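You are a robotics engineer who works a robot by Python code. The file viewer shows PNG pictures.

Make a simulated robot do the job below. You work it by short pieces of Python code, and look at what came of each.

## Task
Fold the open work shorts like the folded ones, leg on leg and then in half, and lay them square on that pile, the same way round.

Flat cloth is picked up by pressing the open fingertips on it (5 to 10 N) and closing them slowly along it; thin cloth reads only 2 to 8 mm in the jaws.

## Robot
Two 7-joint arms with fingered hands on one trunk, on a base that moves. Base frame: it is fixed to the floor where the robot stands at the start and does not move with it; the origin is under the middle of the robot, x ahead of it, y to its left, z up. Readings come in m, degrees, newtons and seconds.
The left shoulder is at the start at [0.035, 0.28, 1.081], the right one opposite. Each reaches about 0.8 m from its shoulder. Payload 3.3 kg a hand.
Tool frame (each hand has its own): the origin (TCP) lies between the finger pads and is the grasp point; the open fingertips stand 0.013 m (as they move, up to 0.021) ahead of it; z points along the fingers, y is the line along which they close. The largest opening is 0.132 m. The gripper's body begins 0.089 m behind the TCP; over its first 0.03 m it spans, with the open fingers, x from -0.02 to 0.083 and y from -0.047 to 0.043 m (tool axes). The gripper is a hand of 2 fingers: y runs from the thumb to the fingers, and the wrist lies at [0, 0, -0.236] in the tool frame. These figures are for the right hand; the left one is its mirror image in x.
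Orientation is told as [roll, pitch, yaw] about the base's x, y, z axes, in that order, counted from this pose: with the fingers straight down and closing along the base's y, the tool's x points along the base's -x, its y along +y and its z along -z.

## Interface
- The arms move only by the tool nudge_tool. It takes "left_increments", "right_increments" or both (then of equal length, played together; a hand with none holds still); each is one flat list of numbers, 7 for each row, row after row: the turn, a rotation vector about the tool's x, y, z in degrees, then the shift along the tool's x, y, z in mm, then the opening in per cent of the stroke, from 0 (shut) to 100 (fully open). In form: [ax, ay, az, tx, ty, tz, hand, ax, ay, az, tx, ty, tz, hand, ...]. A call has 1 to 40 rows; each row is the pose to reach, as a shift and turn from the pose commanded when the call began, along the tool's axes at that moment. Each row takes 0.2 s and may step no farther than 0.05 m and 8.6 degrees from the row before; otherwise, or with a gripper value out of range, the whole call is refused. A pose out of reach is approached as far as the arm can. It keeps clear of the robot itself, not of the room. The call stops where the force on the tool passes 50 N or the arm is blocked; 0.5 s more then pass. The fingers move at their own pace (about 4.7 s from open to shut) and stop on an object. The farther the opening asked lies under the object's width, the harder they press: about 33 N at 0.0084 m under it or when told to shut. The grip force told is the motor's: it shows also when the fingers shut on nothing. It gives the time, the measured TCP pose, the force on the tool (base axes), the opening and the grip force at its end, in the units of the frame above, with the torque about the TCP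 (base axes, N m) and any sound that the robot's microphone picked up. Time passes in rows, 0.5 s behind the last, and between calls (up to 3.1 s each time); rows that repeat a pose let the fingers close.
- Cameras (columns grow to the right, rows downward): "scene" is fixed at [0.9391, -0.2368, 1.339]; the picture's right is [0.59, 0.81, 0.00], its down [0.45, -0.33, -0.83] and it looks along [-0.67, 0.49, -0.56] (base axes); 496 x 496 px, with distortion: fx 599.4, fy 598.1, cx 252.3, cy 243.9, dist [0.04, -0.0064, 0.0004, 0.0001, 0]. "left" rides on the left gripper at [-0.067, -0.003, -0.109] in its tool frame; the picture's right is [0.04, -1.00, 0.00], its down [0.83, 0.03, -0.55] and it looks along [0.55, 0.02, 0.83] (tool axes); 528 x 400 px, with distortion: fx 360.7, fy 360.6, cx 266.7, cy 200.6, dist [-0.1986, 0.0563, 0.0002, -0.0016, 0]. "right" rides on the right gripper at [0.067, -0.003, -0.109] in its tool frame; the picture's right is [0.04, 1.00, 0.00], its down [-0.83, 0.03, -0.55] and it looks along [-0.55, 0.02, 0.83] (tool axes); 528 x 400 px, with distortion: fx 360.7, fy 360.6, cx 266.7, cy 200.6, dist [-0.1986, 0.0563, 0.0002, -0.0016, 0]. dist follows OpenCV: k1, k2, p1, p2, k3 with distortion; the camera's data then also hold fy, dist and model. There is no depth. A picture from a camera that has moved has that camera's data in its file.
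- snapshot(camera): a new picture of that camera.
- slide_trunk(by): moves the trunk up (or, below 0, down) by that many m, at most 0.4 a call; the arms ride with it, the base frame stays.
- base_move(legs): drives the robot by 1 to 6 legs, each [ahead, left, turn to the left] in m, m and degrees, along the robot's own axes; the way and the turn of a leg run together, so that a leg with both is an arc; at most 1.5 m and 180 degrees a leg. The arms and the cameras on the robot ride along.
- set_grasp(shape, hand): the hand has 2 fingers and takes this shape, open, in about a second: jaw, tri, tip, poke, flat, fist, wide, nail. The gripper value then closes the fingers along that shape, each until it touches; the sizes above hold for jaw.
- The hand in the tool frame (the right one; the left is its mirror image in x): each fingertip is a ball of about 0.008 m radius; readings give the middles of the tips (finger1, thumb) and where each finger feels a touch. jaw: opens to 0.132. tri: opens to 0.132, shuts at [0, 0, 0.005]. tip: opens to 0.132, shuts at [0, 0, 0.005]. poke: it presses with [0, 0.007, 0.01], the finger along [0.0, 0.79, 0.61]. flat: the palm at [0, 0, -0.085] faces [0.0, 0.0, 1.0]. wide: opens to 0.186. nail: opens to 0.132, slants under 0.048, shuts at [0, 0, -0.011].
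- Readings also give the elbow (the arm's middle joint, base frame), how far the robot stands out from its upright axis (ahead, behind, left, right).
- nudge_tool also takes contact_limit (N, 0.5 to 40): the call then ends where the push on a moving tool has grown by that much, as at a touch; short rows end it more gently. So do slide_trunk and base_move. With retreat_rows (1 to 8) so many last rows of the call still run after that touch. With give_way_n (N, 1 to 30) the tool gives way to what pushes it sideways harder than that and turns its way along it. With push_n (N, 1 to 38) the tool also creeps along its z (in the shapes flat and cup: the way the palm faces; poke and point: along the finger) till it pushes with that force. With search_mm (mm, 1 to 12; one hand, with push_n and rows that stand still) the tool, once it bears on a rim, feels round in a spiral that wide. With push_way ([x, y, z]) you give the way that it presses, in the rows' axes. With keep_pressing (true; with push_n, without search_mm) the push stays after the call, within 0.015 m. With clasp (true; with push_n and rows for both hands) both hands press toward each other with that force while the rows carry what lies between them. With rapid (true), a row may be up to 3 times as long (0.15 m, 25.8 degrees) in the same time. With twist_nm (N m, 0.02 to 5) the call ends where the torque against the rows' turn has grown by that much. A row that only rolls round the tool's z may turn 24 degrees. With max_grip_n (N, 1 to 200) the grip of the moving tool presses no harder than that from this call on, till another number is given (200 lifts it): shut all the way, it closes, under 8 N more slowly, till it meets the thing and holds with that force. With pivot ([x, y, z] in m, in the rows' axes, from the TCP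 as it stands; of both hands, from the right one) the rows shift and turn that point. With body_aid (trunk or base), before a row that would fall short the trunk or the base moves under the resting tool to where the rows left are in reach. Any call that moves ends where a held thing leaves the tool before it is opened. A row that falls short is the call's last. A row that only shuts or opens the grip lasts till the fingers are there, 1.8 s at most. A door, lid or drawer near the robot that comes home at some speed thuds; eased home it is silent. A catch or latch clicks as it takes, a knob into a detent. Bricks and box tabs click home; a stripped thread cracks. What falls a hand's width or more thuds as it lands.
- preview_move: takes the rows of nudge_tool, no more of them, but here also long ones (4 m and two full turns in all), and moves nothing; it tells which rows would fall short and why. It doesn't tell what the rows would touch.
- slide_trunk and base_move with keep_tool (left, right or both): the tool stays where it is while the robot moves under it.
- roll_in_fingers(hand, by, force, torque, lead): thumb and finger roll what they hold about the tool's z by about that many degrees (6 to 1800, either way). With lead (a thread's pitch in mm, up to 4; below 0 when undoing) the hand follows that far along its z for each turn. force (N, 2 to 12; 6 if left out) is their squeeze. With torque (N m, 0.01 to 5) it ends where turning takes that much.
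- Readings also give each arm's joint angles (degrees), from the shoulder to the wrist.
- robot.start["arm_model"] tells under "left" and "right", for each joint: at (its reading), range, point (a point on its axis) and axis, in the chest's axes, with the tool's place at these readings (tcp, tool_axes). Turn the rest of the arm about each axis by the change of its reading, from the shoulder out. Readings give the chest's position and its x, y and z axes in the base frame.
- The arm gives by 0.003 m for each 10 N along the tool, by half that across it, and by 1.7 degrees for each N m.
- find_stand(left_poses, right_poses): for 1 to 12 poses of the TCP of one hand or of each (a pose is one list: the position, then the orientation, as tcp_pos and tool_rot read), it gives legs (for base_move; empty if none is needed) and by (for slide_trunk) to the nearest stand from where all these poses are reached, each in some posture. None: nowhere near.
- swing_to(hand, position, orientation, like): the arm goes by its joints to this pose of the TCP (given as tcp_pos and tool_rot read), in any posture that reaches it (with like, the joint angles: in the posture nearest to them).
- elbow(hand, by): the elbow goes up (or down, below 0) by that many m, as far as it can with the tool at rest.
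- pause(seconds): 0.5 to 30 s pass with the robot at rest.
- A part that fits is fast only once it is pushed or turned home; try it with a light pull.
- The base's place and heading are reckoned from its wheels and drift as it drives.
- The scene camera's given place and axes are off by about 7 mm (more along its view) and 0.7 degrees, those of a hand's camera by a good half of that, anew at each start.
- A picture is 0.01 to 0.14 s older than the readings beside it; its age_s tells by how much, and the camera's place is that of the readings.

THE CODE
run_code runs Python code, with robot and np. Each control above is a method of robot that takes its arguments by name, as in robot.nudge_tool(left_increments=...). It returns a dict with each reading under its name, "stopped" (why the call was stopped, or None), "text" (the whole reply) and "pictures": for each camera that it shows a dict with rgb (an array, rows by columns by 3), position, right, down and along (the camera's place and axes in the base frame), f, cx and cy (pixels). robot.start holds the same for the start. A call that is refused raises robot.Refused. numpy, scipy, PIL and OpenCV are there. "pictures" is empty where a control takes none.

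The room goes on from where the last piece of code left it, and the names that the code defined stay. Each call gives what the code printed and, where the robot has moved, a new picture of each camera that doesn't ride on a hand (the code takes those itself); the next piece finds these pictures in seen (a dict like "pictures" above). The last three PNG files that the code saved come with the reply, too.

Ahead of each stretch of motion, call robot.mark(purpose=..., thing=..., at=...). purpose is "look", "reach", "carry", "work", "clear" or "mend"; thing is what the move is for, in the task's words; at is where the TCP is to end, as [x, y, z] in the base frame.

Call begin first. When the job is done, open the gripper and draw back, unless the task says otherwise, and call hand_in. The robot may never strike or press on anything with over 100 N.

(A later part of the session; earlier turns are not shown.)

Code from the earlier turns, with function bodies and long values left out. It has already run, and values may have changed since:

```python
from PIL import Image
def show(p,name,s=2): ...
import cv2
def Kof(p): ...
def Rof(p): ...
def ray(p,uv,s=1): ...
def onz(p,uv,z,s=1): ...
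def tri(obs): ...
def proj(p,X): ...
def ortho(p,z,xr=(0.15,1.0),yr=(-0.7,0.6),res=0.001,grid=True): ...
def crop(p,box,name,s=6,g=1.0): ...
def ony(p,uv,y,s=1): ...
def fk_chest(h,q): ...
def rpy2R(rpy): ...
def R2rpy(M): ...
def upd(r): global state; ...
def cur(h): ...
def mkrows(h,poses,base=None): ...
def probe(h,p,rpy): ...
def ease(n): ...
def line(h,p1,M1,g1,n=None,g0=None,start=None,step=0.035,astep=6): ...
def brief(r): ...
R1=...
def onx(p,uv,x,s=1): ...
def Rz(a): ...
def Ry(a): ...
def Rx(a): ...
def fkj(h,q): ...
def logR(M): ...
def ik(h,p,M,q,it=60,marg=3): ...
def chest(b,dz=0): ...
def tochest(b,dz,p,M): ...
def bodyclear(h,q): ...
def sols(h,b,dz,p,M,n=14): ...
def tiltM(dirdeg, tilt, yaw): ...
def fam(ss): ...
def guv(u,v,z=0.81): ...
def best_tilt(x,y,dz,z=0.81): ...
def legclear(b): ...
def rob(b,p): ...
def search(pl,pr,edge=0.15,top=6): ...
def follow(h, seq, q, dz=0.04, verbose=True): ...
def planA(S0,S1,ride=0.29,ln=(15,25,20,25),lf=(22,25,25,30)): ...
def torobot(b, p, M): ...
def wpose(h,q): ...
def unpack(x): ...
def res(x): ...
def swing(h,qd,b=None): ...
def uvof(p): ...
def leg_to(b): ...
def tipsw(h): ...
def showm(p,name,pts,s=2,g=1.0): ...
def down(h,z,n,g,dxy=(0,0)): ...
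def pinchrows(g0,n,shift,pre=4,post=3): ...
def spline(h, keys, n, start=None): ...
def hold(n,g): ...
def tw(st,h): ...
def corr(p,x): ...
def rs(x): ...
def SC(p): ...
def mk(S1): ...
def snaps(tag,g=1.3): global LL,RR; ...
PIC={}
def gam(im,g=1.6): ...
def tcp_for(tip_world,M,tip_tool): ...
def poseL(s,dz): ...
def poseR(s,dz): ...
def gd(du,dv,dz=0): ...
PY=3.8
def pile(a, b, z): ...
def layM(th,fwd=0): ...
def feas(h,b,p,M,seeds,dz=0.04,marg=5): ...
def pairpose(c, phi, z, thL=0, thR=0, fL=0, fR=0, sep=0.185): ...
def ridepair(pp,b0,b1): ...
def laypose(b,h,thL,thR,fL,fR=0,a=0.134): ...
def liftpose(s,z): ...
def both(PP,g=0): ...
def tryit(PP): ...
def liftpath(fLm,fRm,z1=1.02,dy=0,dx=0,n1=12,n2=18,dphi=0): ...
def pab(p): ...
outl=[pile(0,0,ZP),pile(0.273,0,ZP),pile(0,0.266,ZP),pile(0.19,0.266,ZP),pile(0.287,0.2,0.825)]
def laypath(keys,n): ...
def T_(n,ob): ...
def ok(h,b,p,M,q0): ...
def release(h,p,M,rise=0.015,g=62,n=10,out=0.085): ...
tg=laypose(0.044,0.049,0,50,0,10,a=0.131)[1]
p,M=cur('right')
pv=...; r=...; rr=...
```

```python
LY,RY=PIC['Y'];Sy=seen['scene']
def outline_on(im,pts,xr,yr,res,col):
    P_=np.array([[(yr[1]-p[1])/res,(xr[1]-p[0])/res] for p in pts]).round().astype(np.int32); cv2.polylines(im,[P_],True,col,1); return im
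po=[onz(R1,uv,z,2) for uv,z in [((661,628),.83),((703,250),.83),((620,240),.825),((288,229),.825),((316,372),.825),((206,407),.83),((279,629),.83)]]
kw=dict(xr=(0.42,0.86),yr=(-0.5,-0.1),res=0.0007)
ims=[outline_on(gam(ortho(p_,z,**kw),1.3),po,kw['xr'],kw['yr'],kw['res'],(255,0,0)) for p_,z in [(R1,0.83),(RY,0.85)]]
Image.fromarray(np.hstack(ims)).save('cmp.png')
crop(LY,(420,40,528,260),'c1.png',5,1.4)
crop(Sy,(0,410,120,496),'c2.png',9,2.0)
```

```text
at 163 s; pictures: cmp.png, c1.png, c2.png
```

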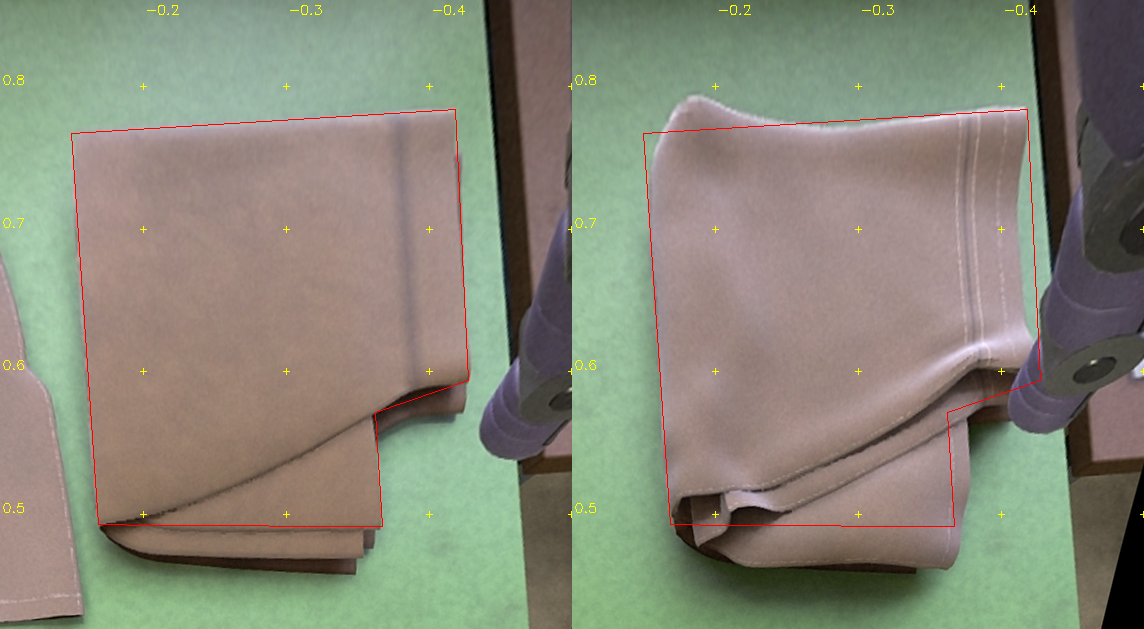

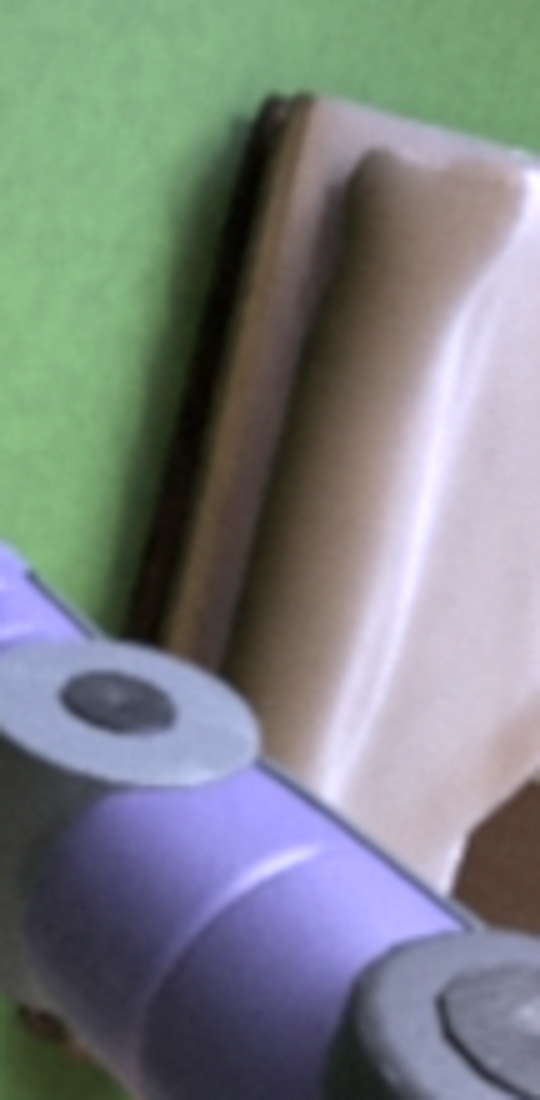

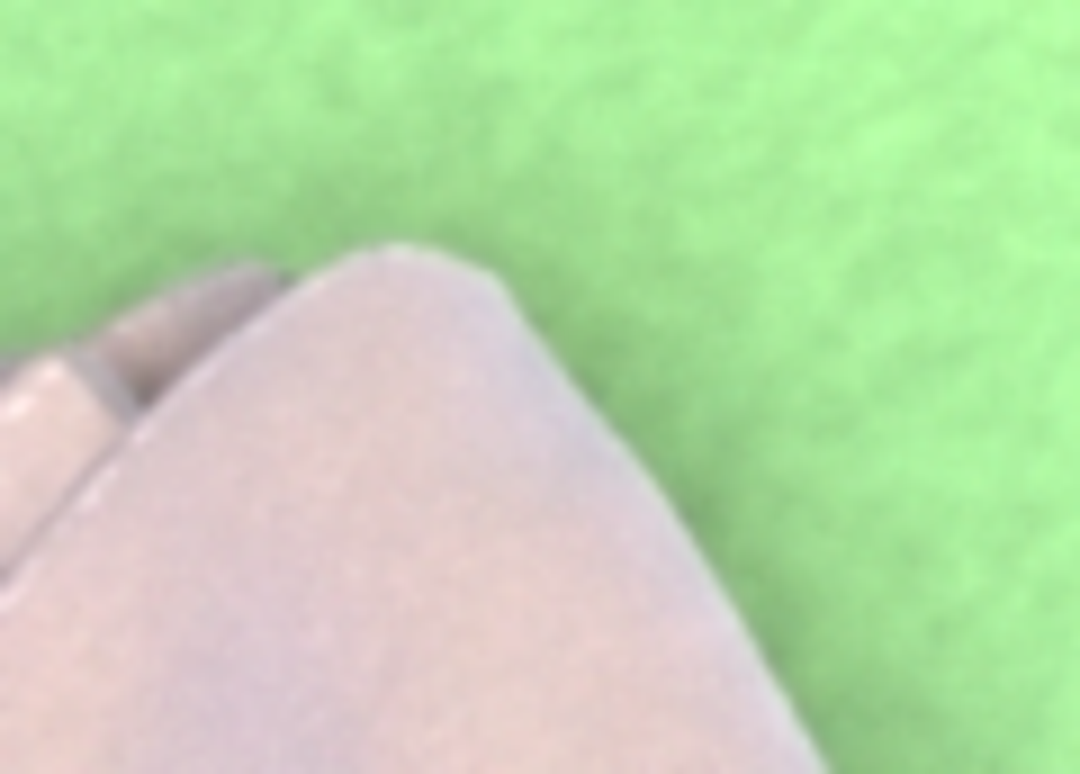

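```python
X=T_('far bulge top',[(RY,(556,655)),(LY,(1050,150))])
X=T_('far fold low',[(RY,(606,622)),(LY,(992,140))])
X,e=tri([ray(RY,(648,280),2),ray(SC(Sy),(44.4,437))]);print('near bulge top',X.round(3),pab(X),e)
X,e=tri([ray(RY,(580,252),2),ray(SC(Sy),(6.5,449))]);print('inner leg top',X.round(3),pab(X),e)
for uv in [(1008,260),(1020,215),(990,340)]:
    o,d=ray(LY,uv,2)
    for b in (0.025,0.04):
        # crest of the roll, taken to lie b inside the pile's edge
        t=np.radians(PY);n=np.array([np.sin(t),-np.cos(t),0]);s=(b-(o-np.array([0.765,-0.151,0]))@n)/(d@n);print(uv,b,(o+s*d).round(3))
for nm,uv,z in [('wb far',(216,612),0.85),('wb mid',(200,500),0.845),('hem corner',(236,137),0.838),('hem',(220,265),0.84),('fold near',(666,258),0.85),('fold mid',(636,480),0.85),('fold far',(612,612),0.85),('far edge',(400,623),0.85)]:
    print(nm,pab(onz(RY,uv,z,2)))
print('lower pile corner now',onz(RY,(289,132),0.81,2).round(3),'before',onz(R1,(317,164),0.81,2).round(3))
crop(RY,(70,50,350,340),'c1.png',4,1.4)
```

```text
far bulge top [ 0.7643 -0.1881  0.875 ] [0.003 0.037] [0.0028 0.0028]
far fold low [ 0.7601 -0.1548  0.8499] [0.005 0.003] [0.0038 0.0038]
near bulge top [ 0.504 -0.178  0.87 ] [0.262 0.01 ] [np.float64(0.0011784819311695834), np.float64(0.001178481931169582)]
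inner leg top [ 0.495 -0.211  0.869] [0.273 0.042] [np.float64(0.00011102463254714299), np.float64(0.00011102463254712845)]
(1008, 260) 0.025 [ 0.691 -0.181  0.872]
(1008, 260) 0.04 [ 0.691 -0.196  0.865]
(1020, 215) 0.025 [ 0.721 -0.179  0.873]
(1020, 215) 0.04 [ 0.722 -0.194  0.866]
(990, 340) 0.025 [ 0.637 -0.185  0.874]
(990, 340) 0.04 [ 0.636 -0.2    0.868]
wb far [0.003 0.267]
wb mid [0.101 0.256]
hem corner [0.313 0.198]
hem [0.251 0.214]
fold near [0.265 0.   ]
fold mid [ 0.133 -0.001]
fold far [0.021 0.   ]
far edge [0.003 0.139]
lower pile corner now [ 0.469 -0.353  0.81 ] before [ 0.464 -0.354  0.81 ]
at 163 s; pictures: c1.png
```

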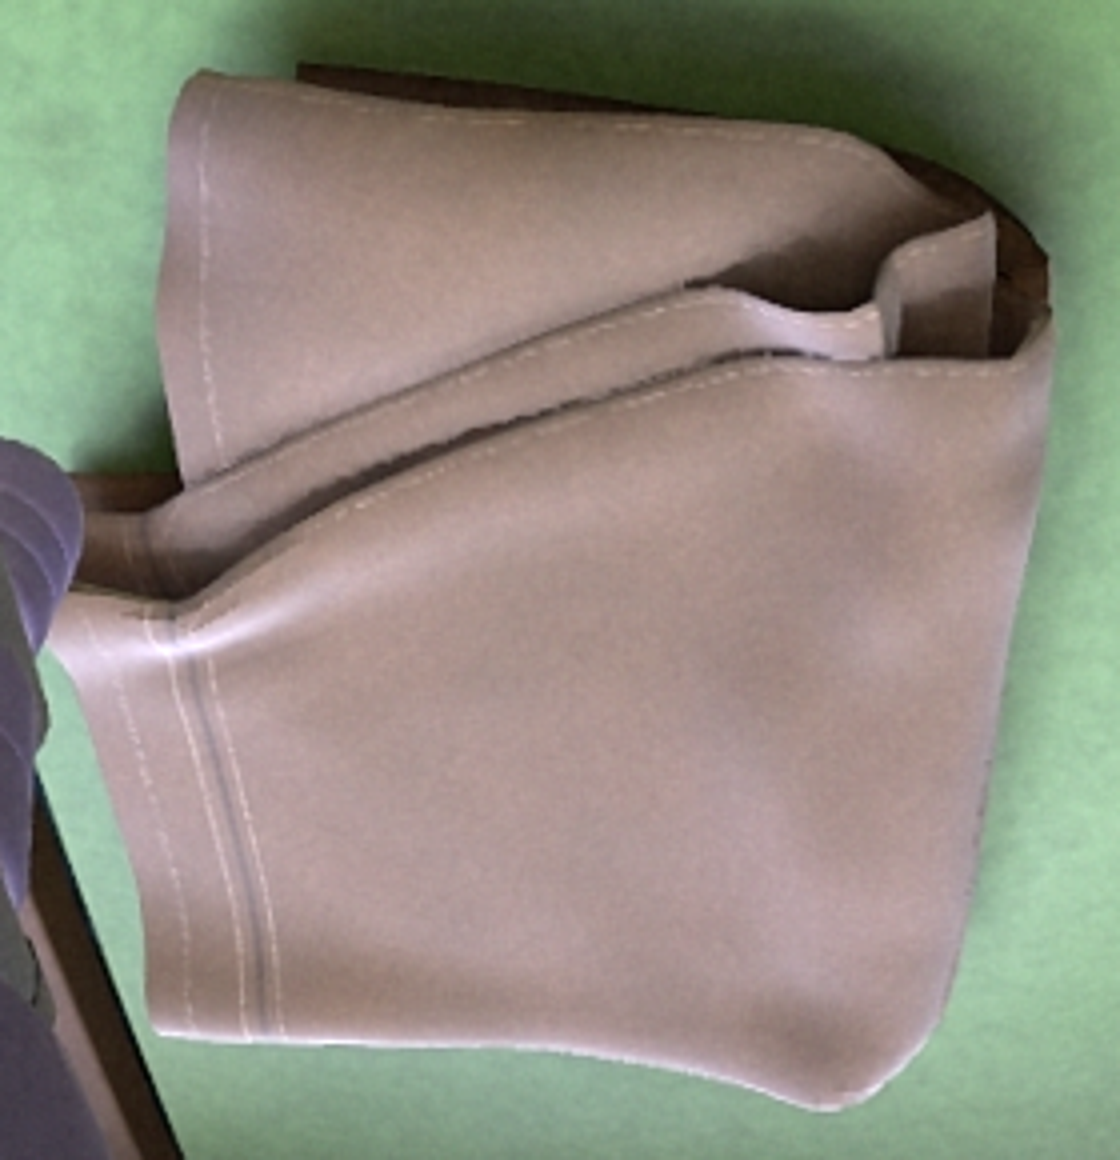

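```python
Mp=tiltM(0,0,PY+90)
def pat(a,z): return (pile(a,0.017,z),Mp,100)
ap=spline('right',[(pile(0.13,0.03,0.96),tiltM(0,0,PY+70),100),pat(0.099,0.893)],16)
chk=ap+[pat(0.099,0.845),pat(0.099,0.895),pat(0.171,0.895),pat(0.171,0.845)]
pv=robot.preview_move(right_increments=mkrows('right',chk));print(pv['text'][:300])
if 'every row' in pv['text']:
    robot.mark(purpose='work',thing='press the half fold flat like the pile\'s',at=[float(v) for v in pat(0.099,0.848)[0]])
    r=upd(robot.nudge_tool(right_increments=mkrows('right',ap))); brief(r)
    r=upd(robot.nudge_tool(right_increments=mkrows('right',down('right',0.842,10,100)),contact_limit=6)); brief(r)
    snaps('Z',g=1.3)
```

```text
every row is in reach
right fingertips at the last pose, as now bent (base frame): [[0.522, -0.184, 0.839], [0.67, -0.174, 0.84]]
stopped: None
left ('tcp_pos', [0.65, 0.2423, 0.9888]) ('tool_rot', [-30.1, -7.8, 17.6]) ('force', [-0.2, 0.0, 0.4]) ('finger_gap', 0.0794) ('finger_force', 0.1) ('joint angles', [136.5, 36.8, -122.8, 110.5, -41.7, 19.3, -79.2])
right ('tcp_pos', [0.6682, -0.1729, 0.8924]) ('tool_rot', [0.2, 0.2, 93.8]) ('force', [0.1, -0.1, 0.1]) ('finger_gap', 0.1317) ('finger_force', 0.0) ('joint angles', [120.6, 14.5, -132.8, 69.2, -66.2, 36.9, -44.9])
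base [0.185, 0.1192, -3.0] chest [0.2017, 0.1156, 1.119] [0.9966, -0.0601, -0.056] clock 166.9
stopped: stopped in row 10 (right hand): the force on the tool changed by as much as was asked; the commanded pose now lies on the row's line, as far along as the tool got
left ('tcp_pos', [0.6502, 0.2424, 0.9886]) ('tool_rot', [-30.1, -7.8, 17.6]) ('force', [-0.5, 0.0, 0.1]) ('finger_gap', 0.0794) ('finger_force', 0.1) ('joint angles', [136.5, 36.7, -122.8, 110.4, -41.7, 19.4, -79.3])
right ('tcp_pos', [0.67, -0.1731, 0.8559]) ('tool_rot', [-0.3, 0.2, 93.7]) ('force', [-0.8, 0.0, 3.3]) ('finger_gap', 0.1317) ('finger_force', 0.0) ('joint angles', [114.5, 16.3, -128.3, 68.5, -67.1, 30.1, -45.6])
base [0.185, 0.1192, -3.0] chest [0.2014, 0.1157, 1.1188] [0.9966, -0.0601, -0.0558] clock 169.3
at 169 s; pictures: scene, l_Z.png, r_Z.png
```

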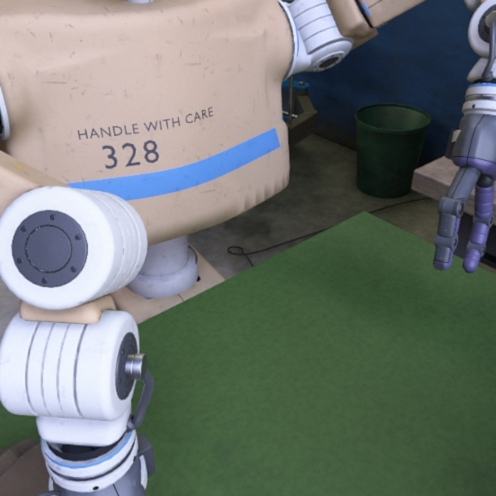

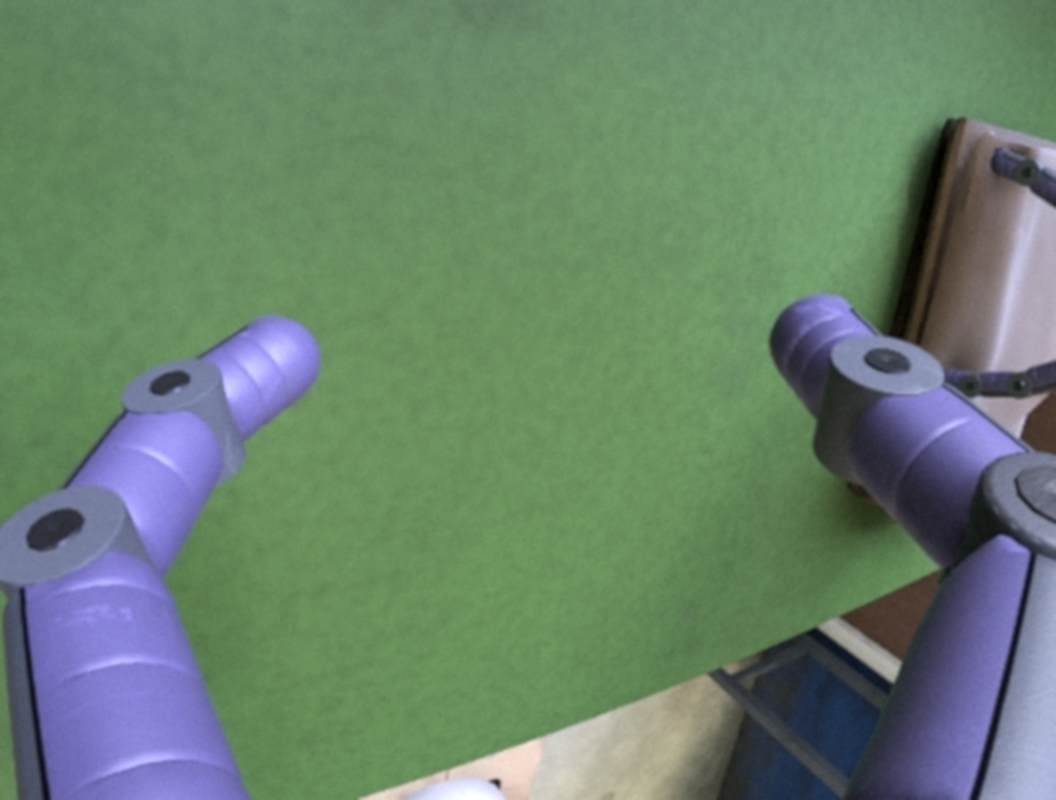

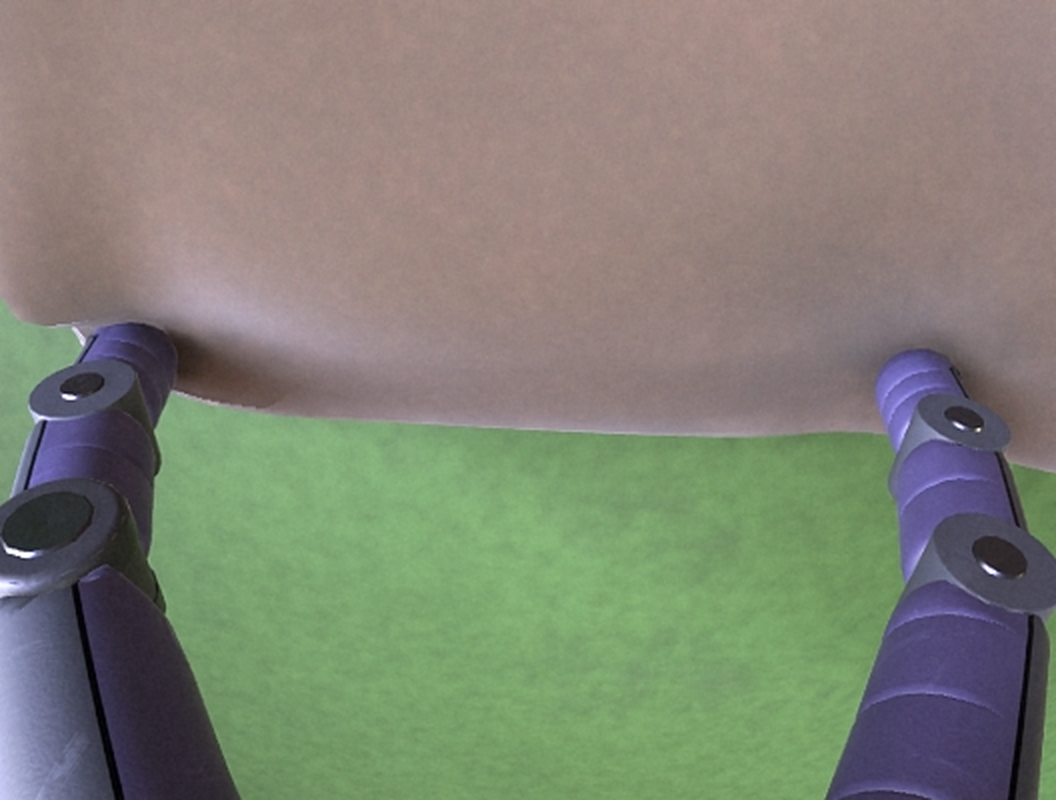

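```python
p,M=cur('right')
hop=spline('right',[pat(0.101,0.892),pat(0.135,0.902),pat(0.168,0.89)],8)
r=upd(robot.nudge_tool(right_increments=mkrows('right',hop))); brief(r)
Lh=robot.snapshot(camera='left')['pictures']['left']
r=upd(robot.nudge_tool(right_increments=mkrows('right',down('right',0.845,9,100)),contact_limit=6)); brief(r)
p,M=cur('right')
bk=spline('right',[(p+[0,0,0.05],M,100),(np.array([0.53,-0.21,0.99]),tiltM(0,0,55),100),(np.array([0.45,-0.26,1.04]),tiltM(0,0,PY),100)],18)
pv=robot.preview_move(right_increments=mkrows('right',bk));print(pv['text'][:300])
if 'every row' in pv['text']:
    robot.mark(purpose='clear',thing='the folded shorts on the pile',at=[0.45,-0.26,1.04])
    r=upd(robot.nudge_tool(right_increments=mkrows('right',bk))); brief(r)
    snaps('ZZ',g=1.3); showm(RR,'r_ZZ.png',outl,g=1.3)
    def cr_(p): return np.array(Image.fromarray(gam(np.asarray(p['rgb'])[40:260,430:528],1.4)).resize((392,880),Image.BICUBIC))
    Image.fromarray(np.hstack([cr_(LY),cr_(Lh),cr_(LL)])).save('c1.png')
    Image.fromarray(outline_on(gam(ortho(RR,0.85,**kw),1.3),po,kw['xr'],kw['yr'],kw['res'],(255,0,0))).save('cmp.png')
```

```text
stopped: None
left ('tcp_pos', [0.6501, 0.242, 0.9888]) ('tool_rot', [-30.1, -7.8, 17.6]) ('force', [-0.3, 0.0, 0.1]) ('finger_gap', 0.0794) ('finger_force', 0.0) ('joint angles', [136.5, 36.7, -122.8, 110.4, -41.7, 19.4, -79.3])
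right ('tcp_pos', [0.5964, -0.1794, 0.8896]) ('tool_rot', [0.3, -0.1, 94.2]) ('force', [0.0, 0.0, 0.0]) ('finger_gap', 0.132) ('finger_force', 0.0) ('joint angles', [122.6, 29.6, -120.8, 95.9, -72.2, 23.9, -34.6])
base [0.185, 0.1192, -3.0] chest [0.2013, 0.1153, 1.1188] [0.9966, -0.0601, -0.0558] clock 171.9
stopped: stopped in row 9 (right hand): the force on the tool changed by as much as was asked; the commanded pose now lies on the row's line, as far along as the tool got
left ('tcp_pos', [0.6501, 0.2421, 0.9887]) ('tool_rot', [-30.1, -7.8, 17.6]) ('force', [-0.2, -0.2, 0.2]) ('finger_gap', 0.0794) ('finger_force', 0.2) ('joint angles', [136.5, 36.7, -122.8, 110.3, -41.7, 19.5, -79.3])
right ('tcp_pos', [0.5964, -0.1801, 0.8519]) ('tool_rot', [0.2, -0.1, 94.2]) ('force', [0.1, 0.2, 2.7]) ('finger_gap', 0.1311) ('finger_force', 0.0) ('joint angles', [117.5, 30.2, -121.5, 96.2, -69.2, 19.0, -33.9])
base [0.185, 0.1192, -3.0] chest [0.2012, 0.1155, 1.1188] [0.9966, -0.06, -0.0557] clock 174.4
every row is in reach
right fingertips at the last pose, as now bent (base frame): [[0.445, -0.185, 1.035], [0.455, -0.334, 1.035]]
stopped: None
left ('tcp_pos', [0.6499, 0.2416, 0.9888]) ('tool_rot', [-30.1, -7.8, 17.6]) ('force', [-0.1, -0.1, 0.1]) ('finger_gap', 0.0794) ('finger_force', 0.0) ('joint angles', [136.4, 36.6, -122.9, 110.1, -41.7, 19.6, -79.4])
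right ('tcp_pos', [0.4504, -0.2598, 1.0394]) ('tool_rot', [0.0, 0.1, 3.8]) ('force', [0.1, 0.1, -0.1]) ('finger_gap', 0.1303) ('finger_force', 0.0) ('joint angles', [167.2, 47.5, -133.0, 121.8, -85.0, 46.7, 50.4])
base [0.185, 0.1192, -3.0] chest [0.2003, 0.1149, 1.1186] [0.9967, -0.0601, -0.055] clock 178.8
at 179 s; pictures: scene, r_ZZ.png, c1.png, cmp.png
```

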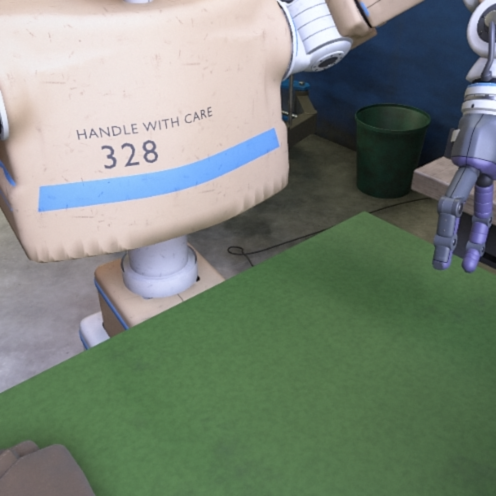

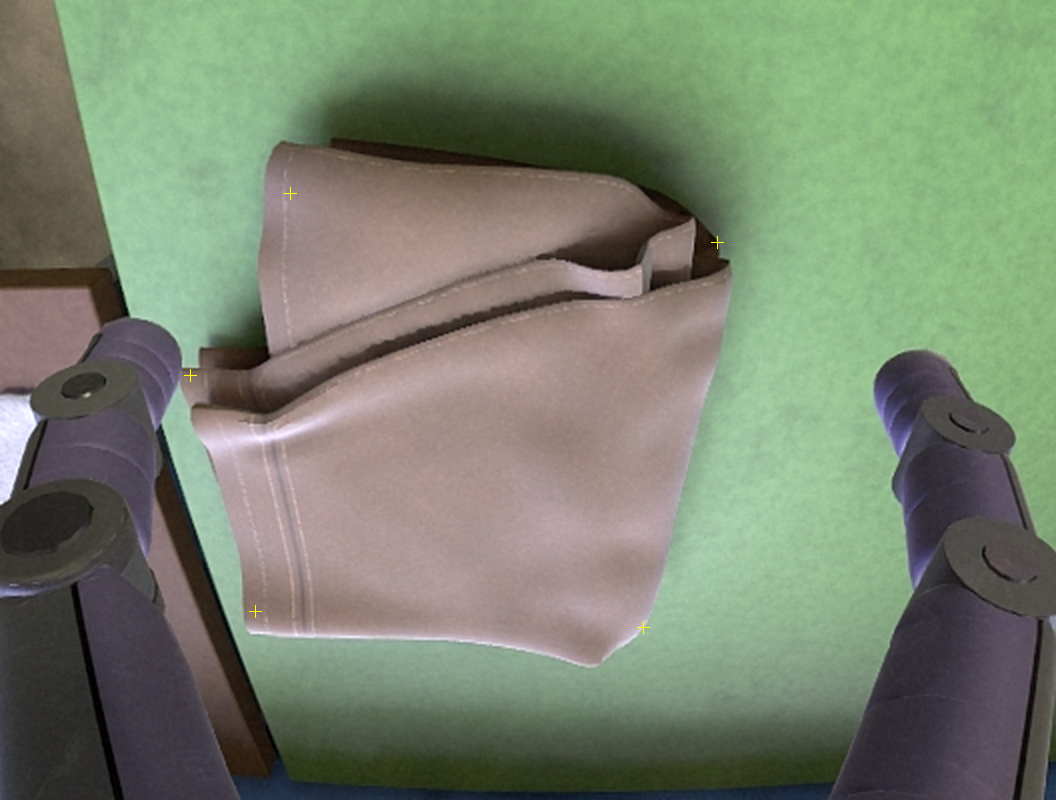

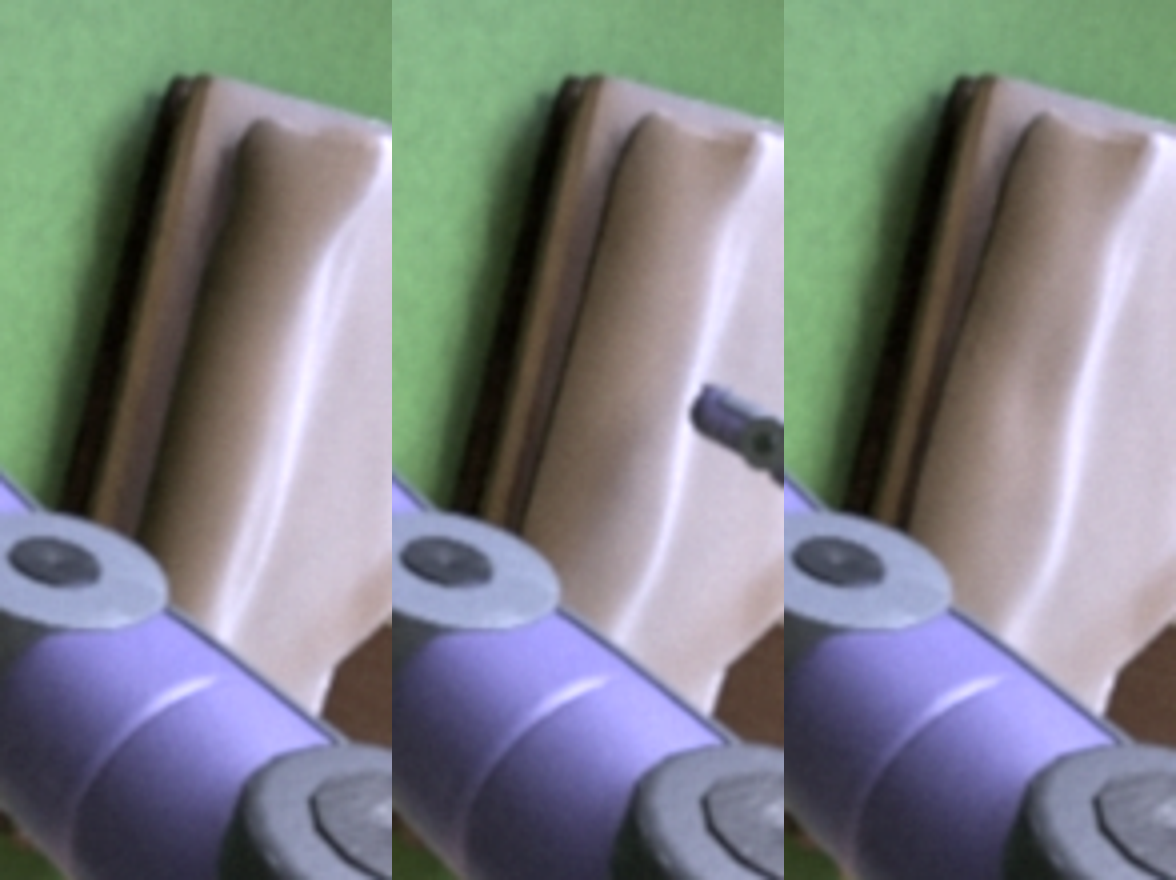

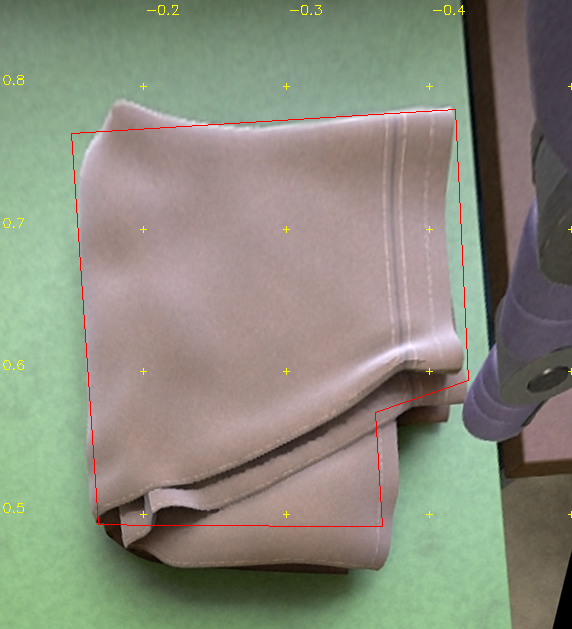

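```python
LZ,RZ=PIC['ZZ']
a=np.array(Image.fromarray(gam(np.asarray(RZ['rgb'])[55:345,80:380],1.35)).resize((900,870),Image.BICUBIC))
b=np.array(Image.fromarray(gam(np.asarray(R1['rgb'])[55:345,80:380],1.5)).resize((900,870),Image.BICUBIC))
Image.fromarray(np.hstack([b,a])).save('c1.png')
T_('far bulge top',[(RZ,(595,666)),(LZ,(1043,149))])
for nm,uv,z in [('wb far',(247,631),0.85),('fold near',(730,264),0.845),('fold mid',(690,450),0.845),('fold far',(648,620),0.845),('far edge',(430,640),0.85),('hem corner',(275,144),0.838)]:
    print(nm,pab(onz(RZ,uv,z,2)))
print('pile low corner',onz(RZ,(331,139),0.81,2).round(3))
```

```text
far bulge top [ 0.7643 -0.1872  0.8709] [0.003 0.036] [0.0023 0.0023]
wb far [-0.     0.266]
fold near [ 0.267 -0.004]
fold mid [ 0.161 -0.002]
fold far [0.022 0.001]
far edge [0.002 0.142]
hem corner [0.313 0.2  ]
pile low corner [ 0.469 -0.353  0.81 ]
at 179 s; pictures: c1.png
```

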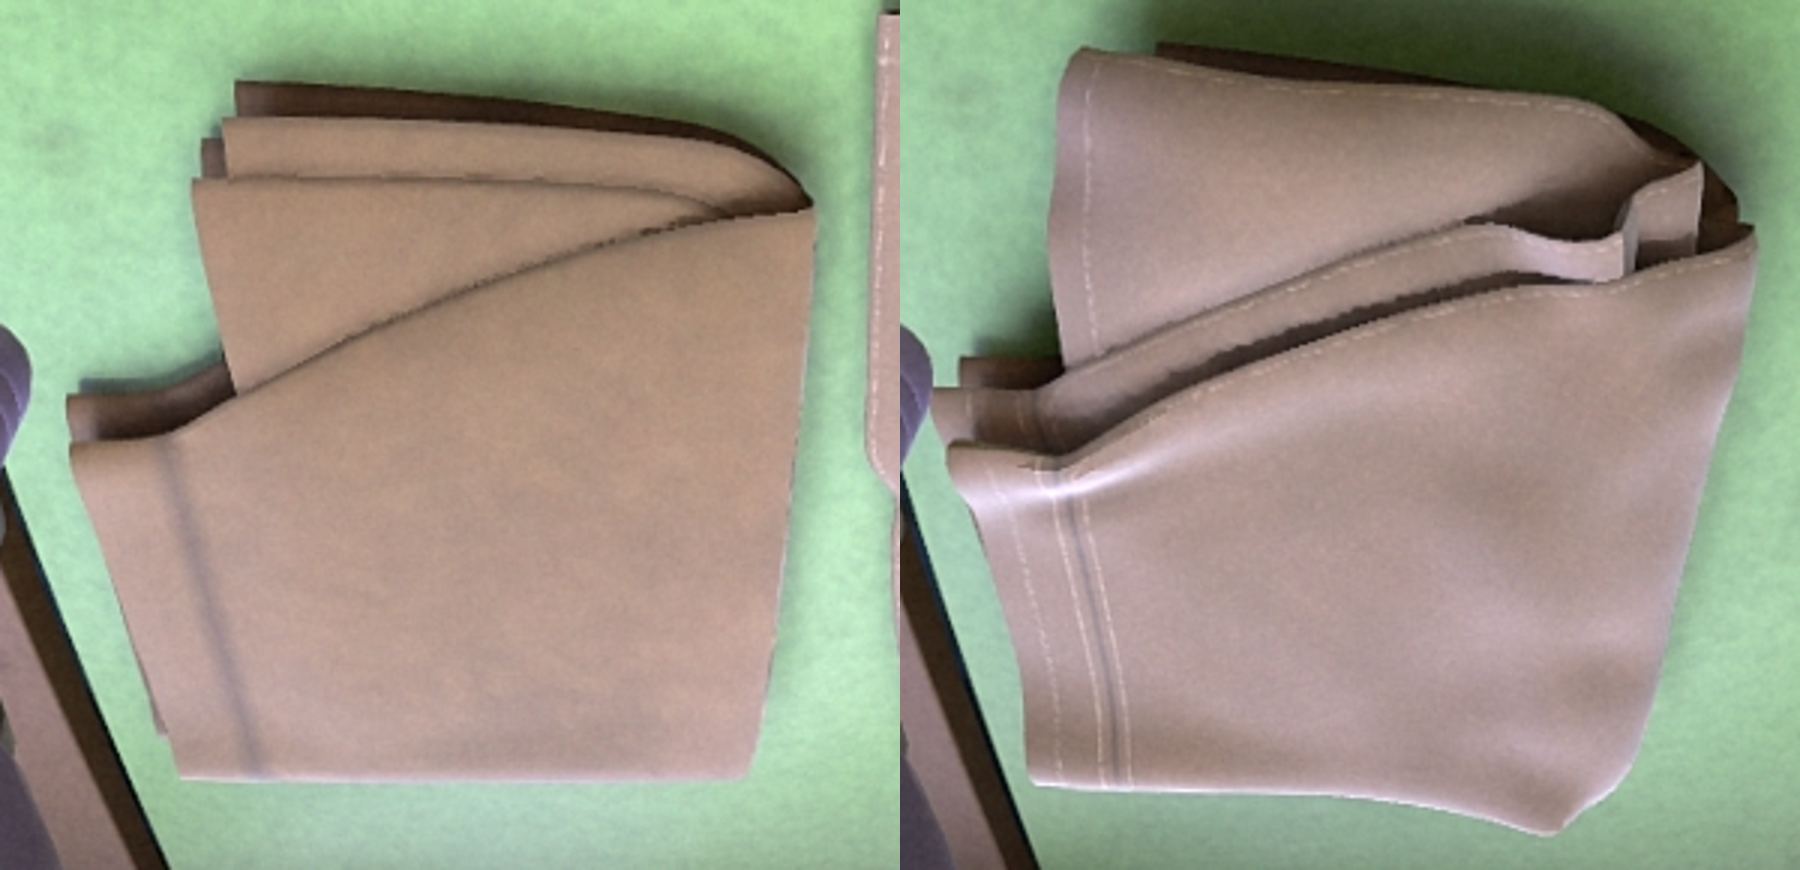

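Request:
hand_in()

```text
Handed in.
```

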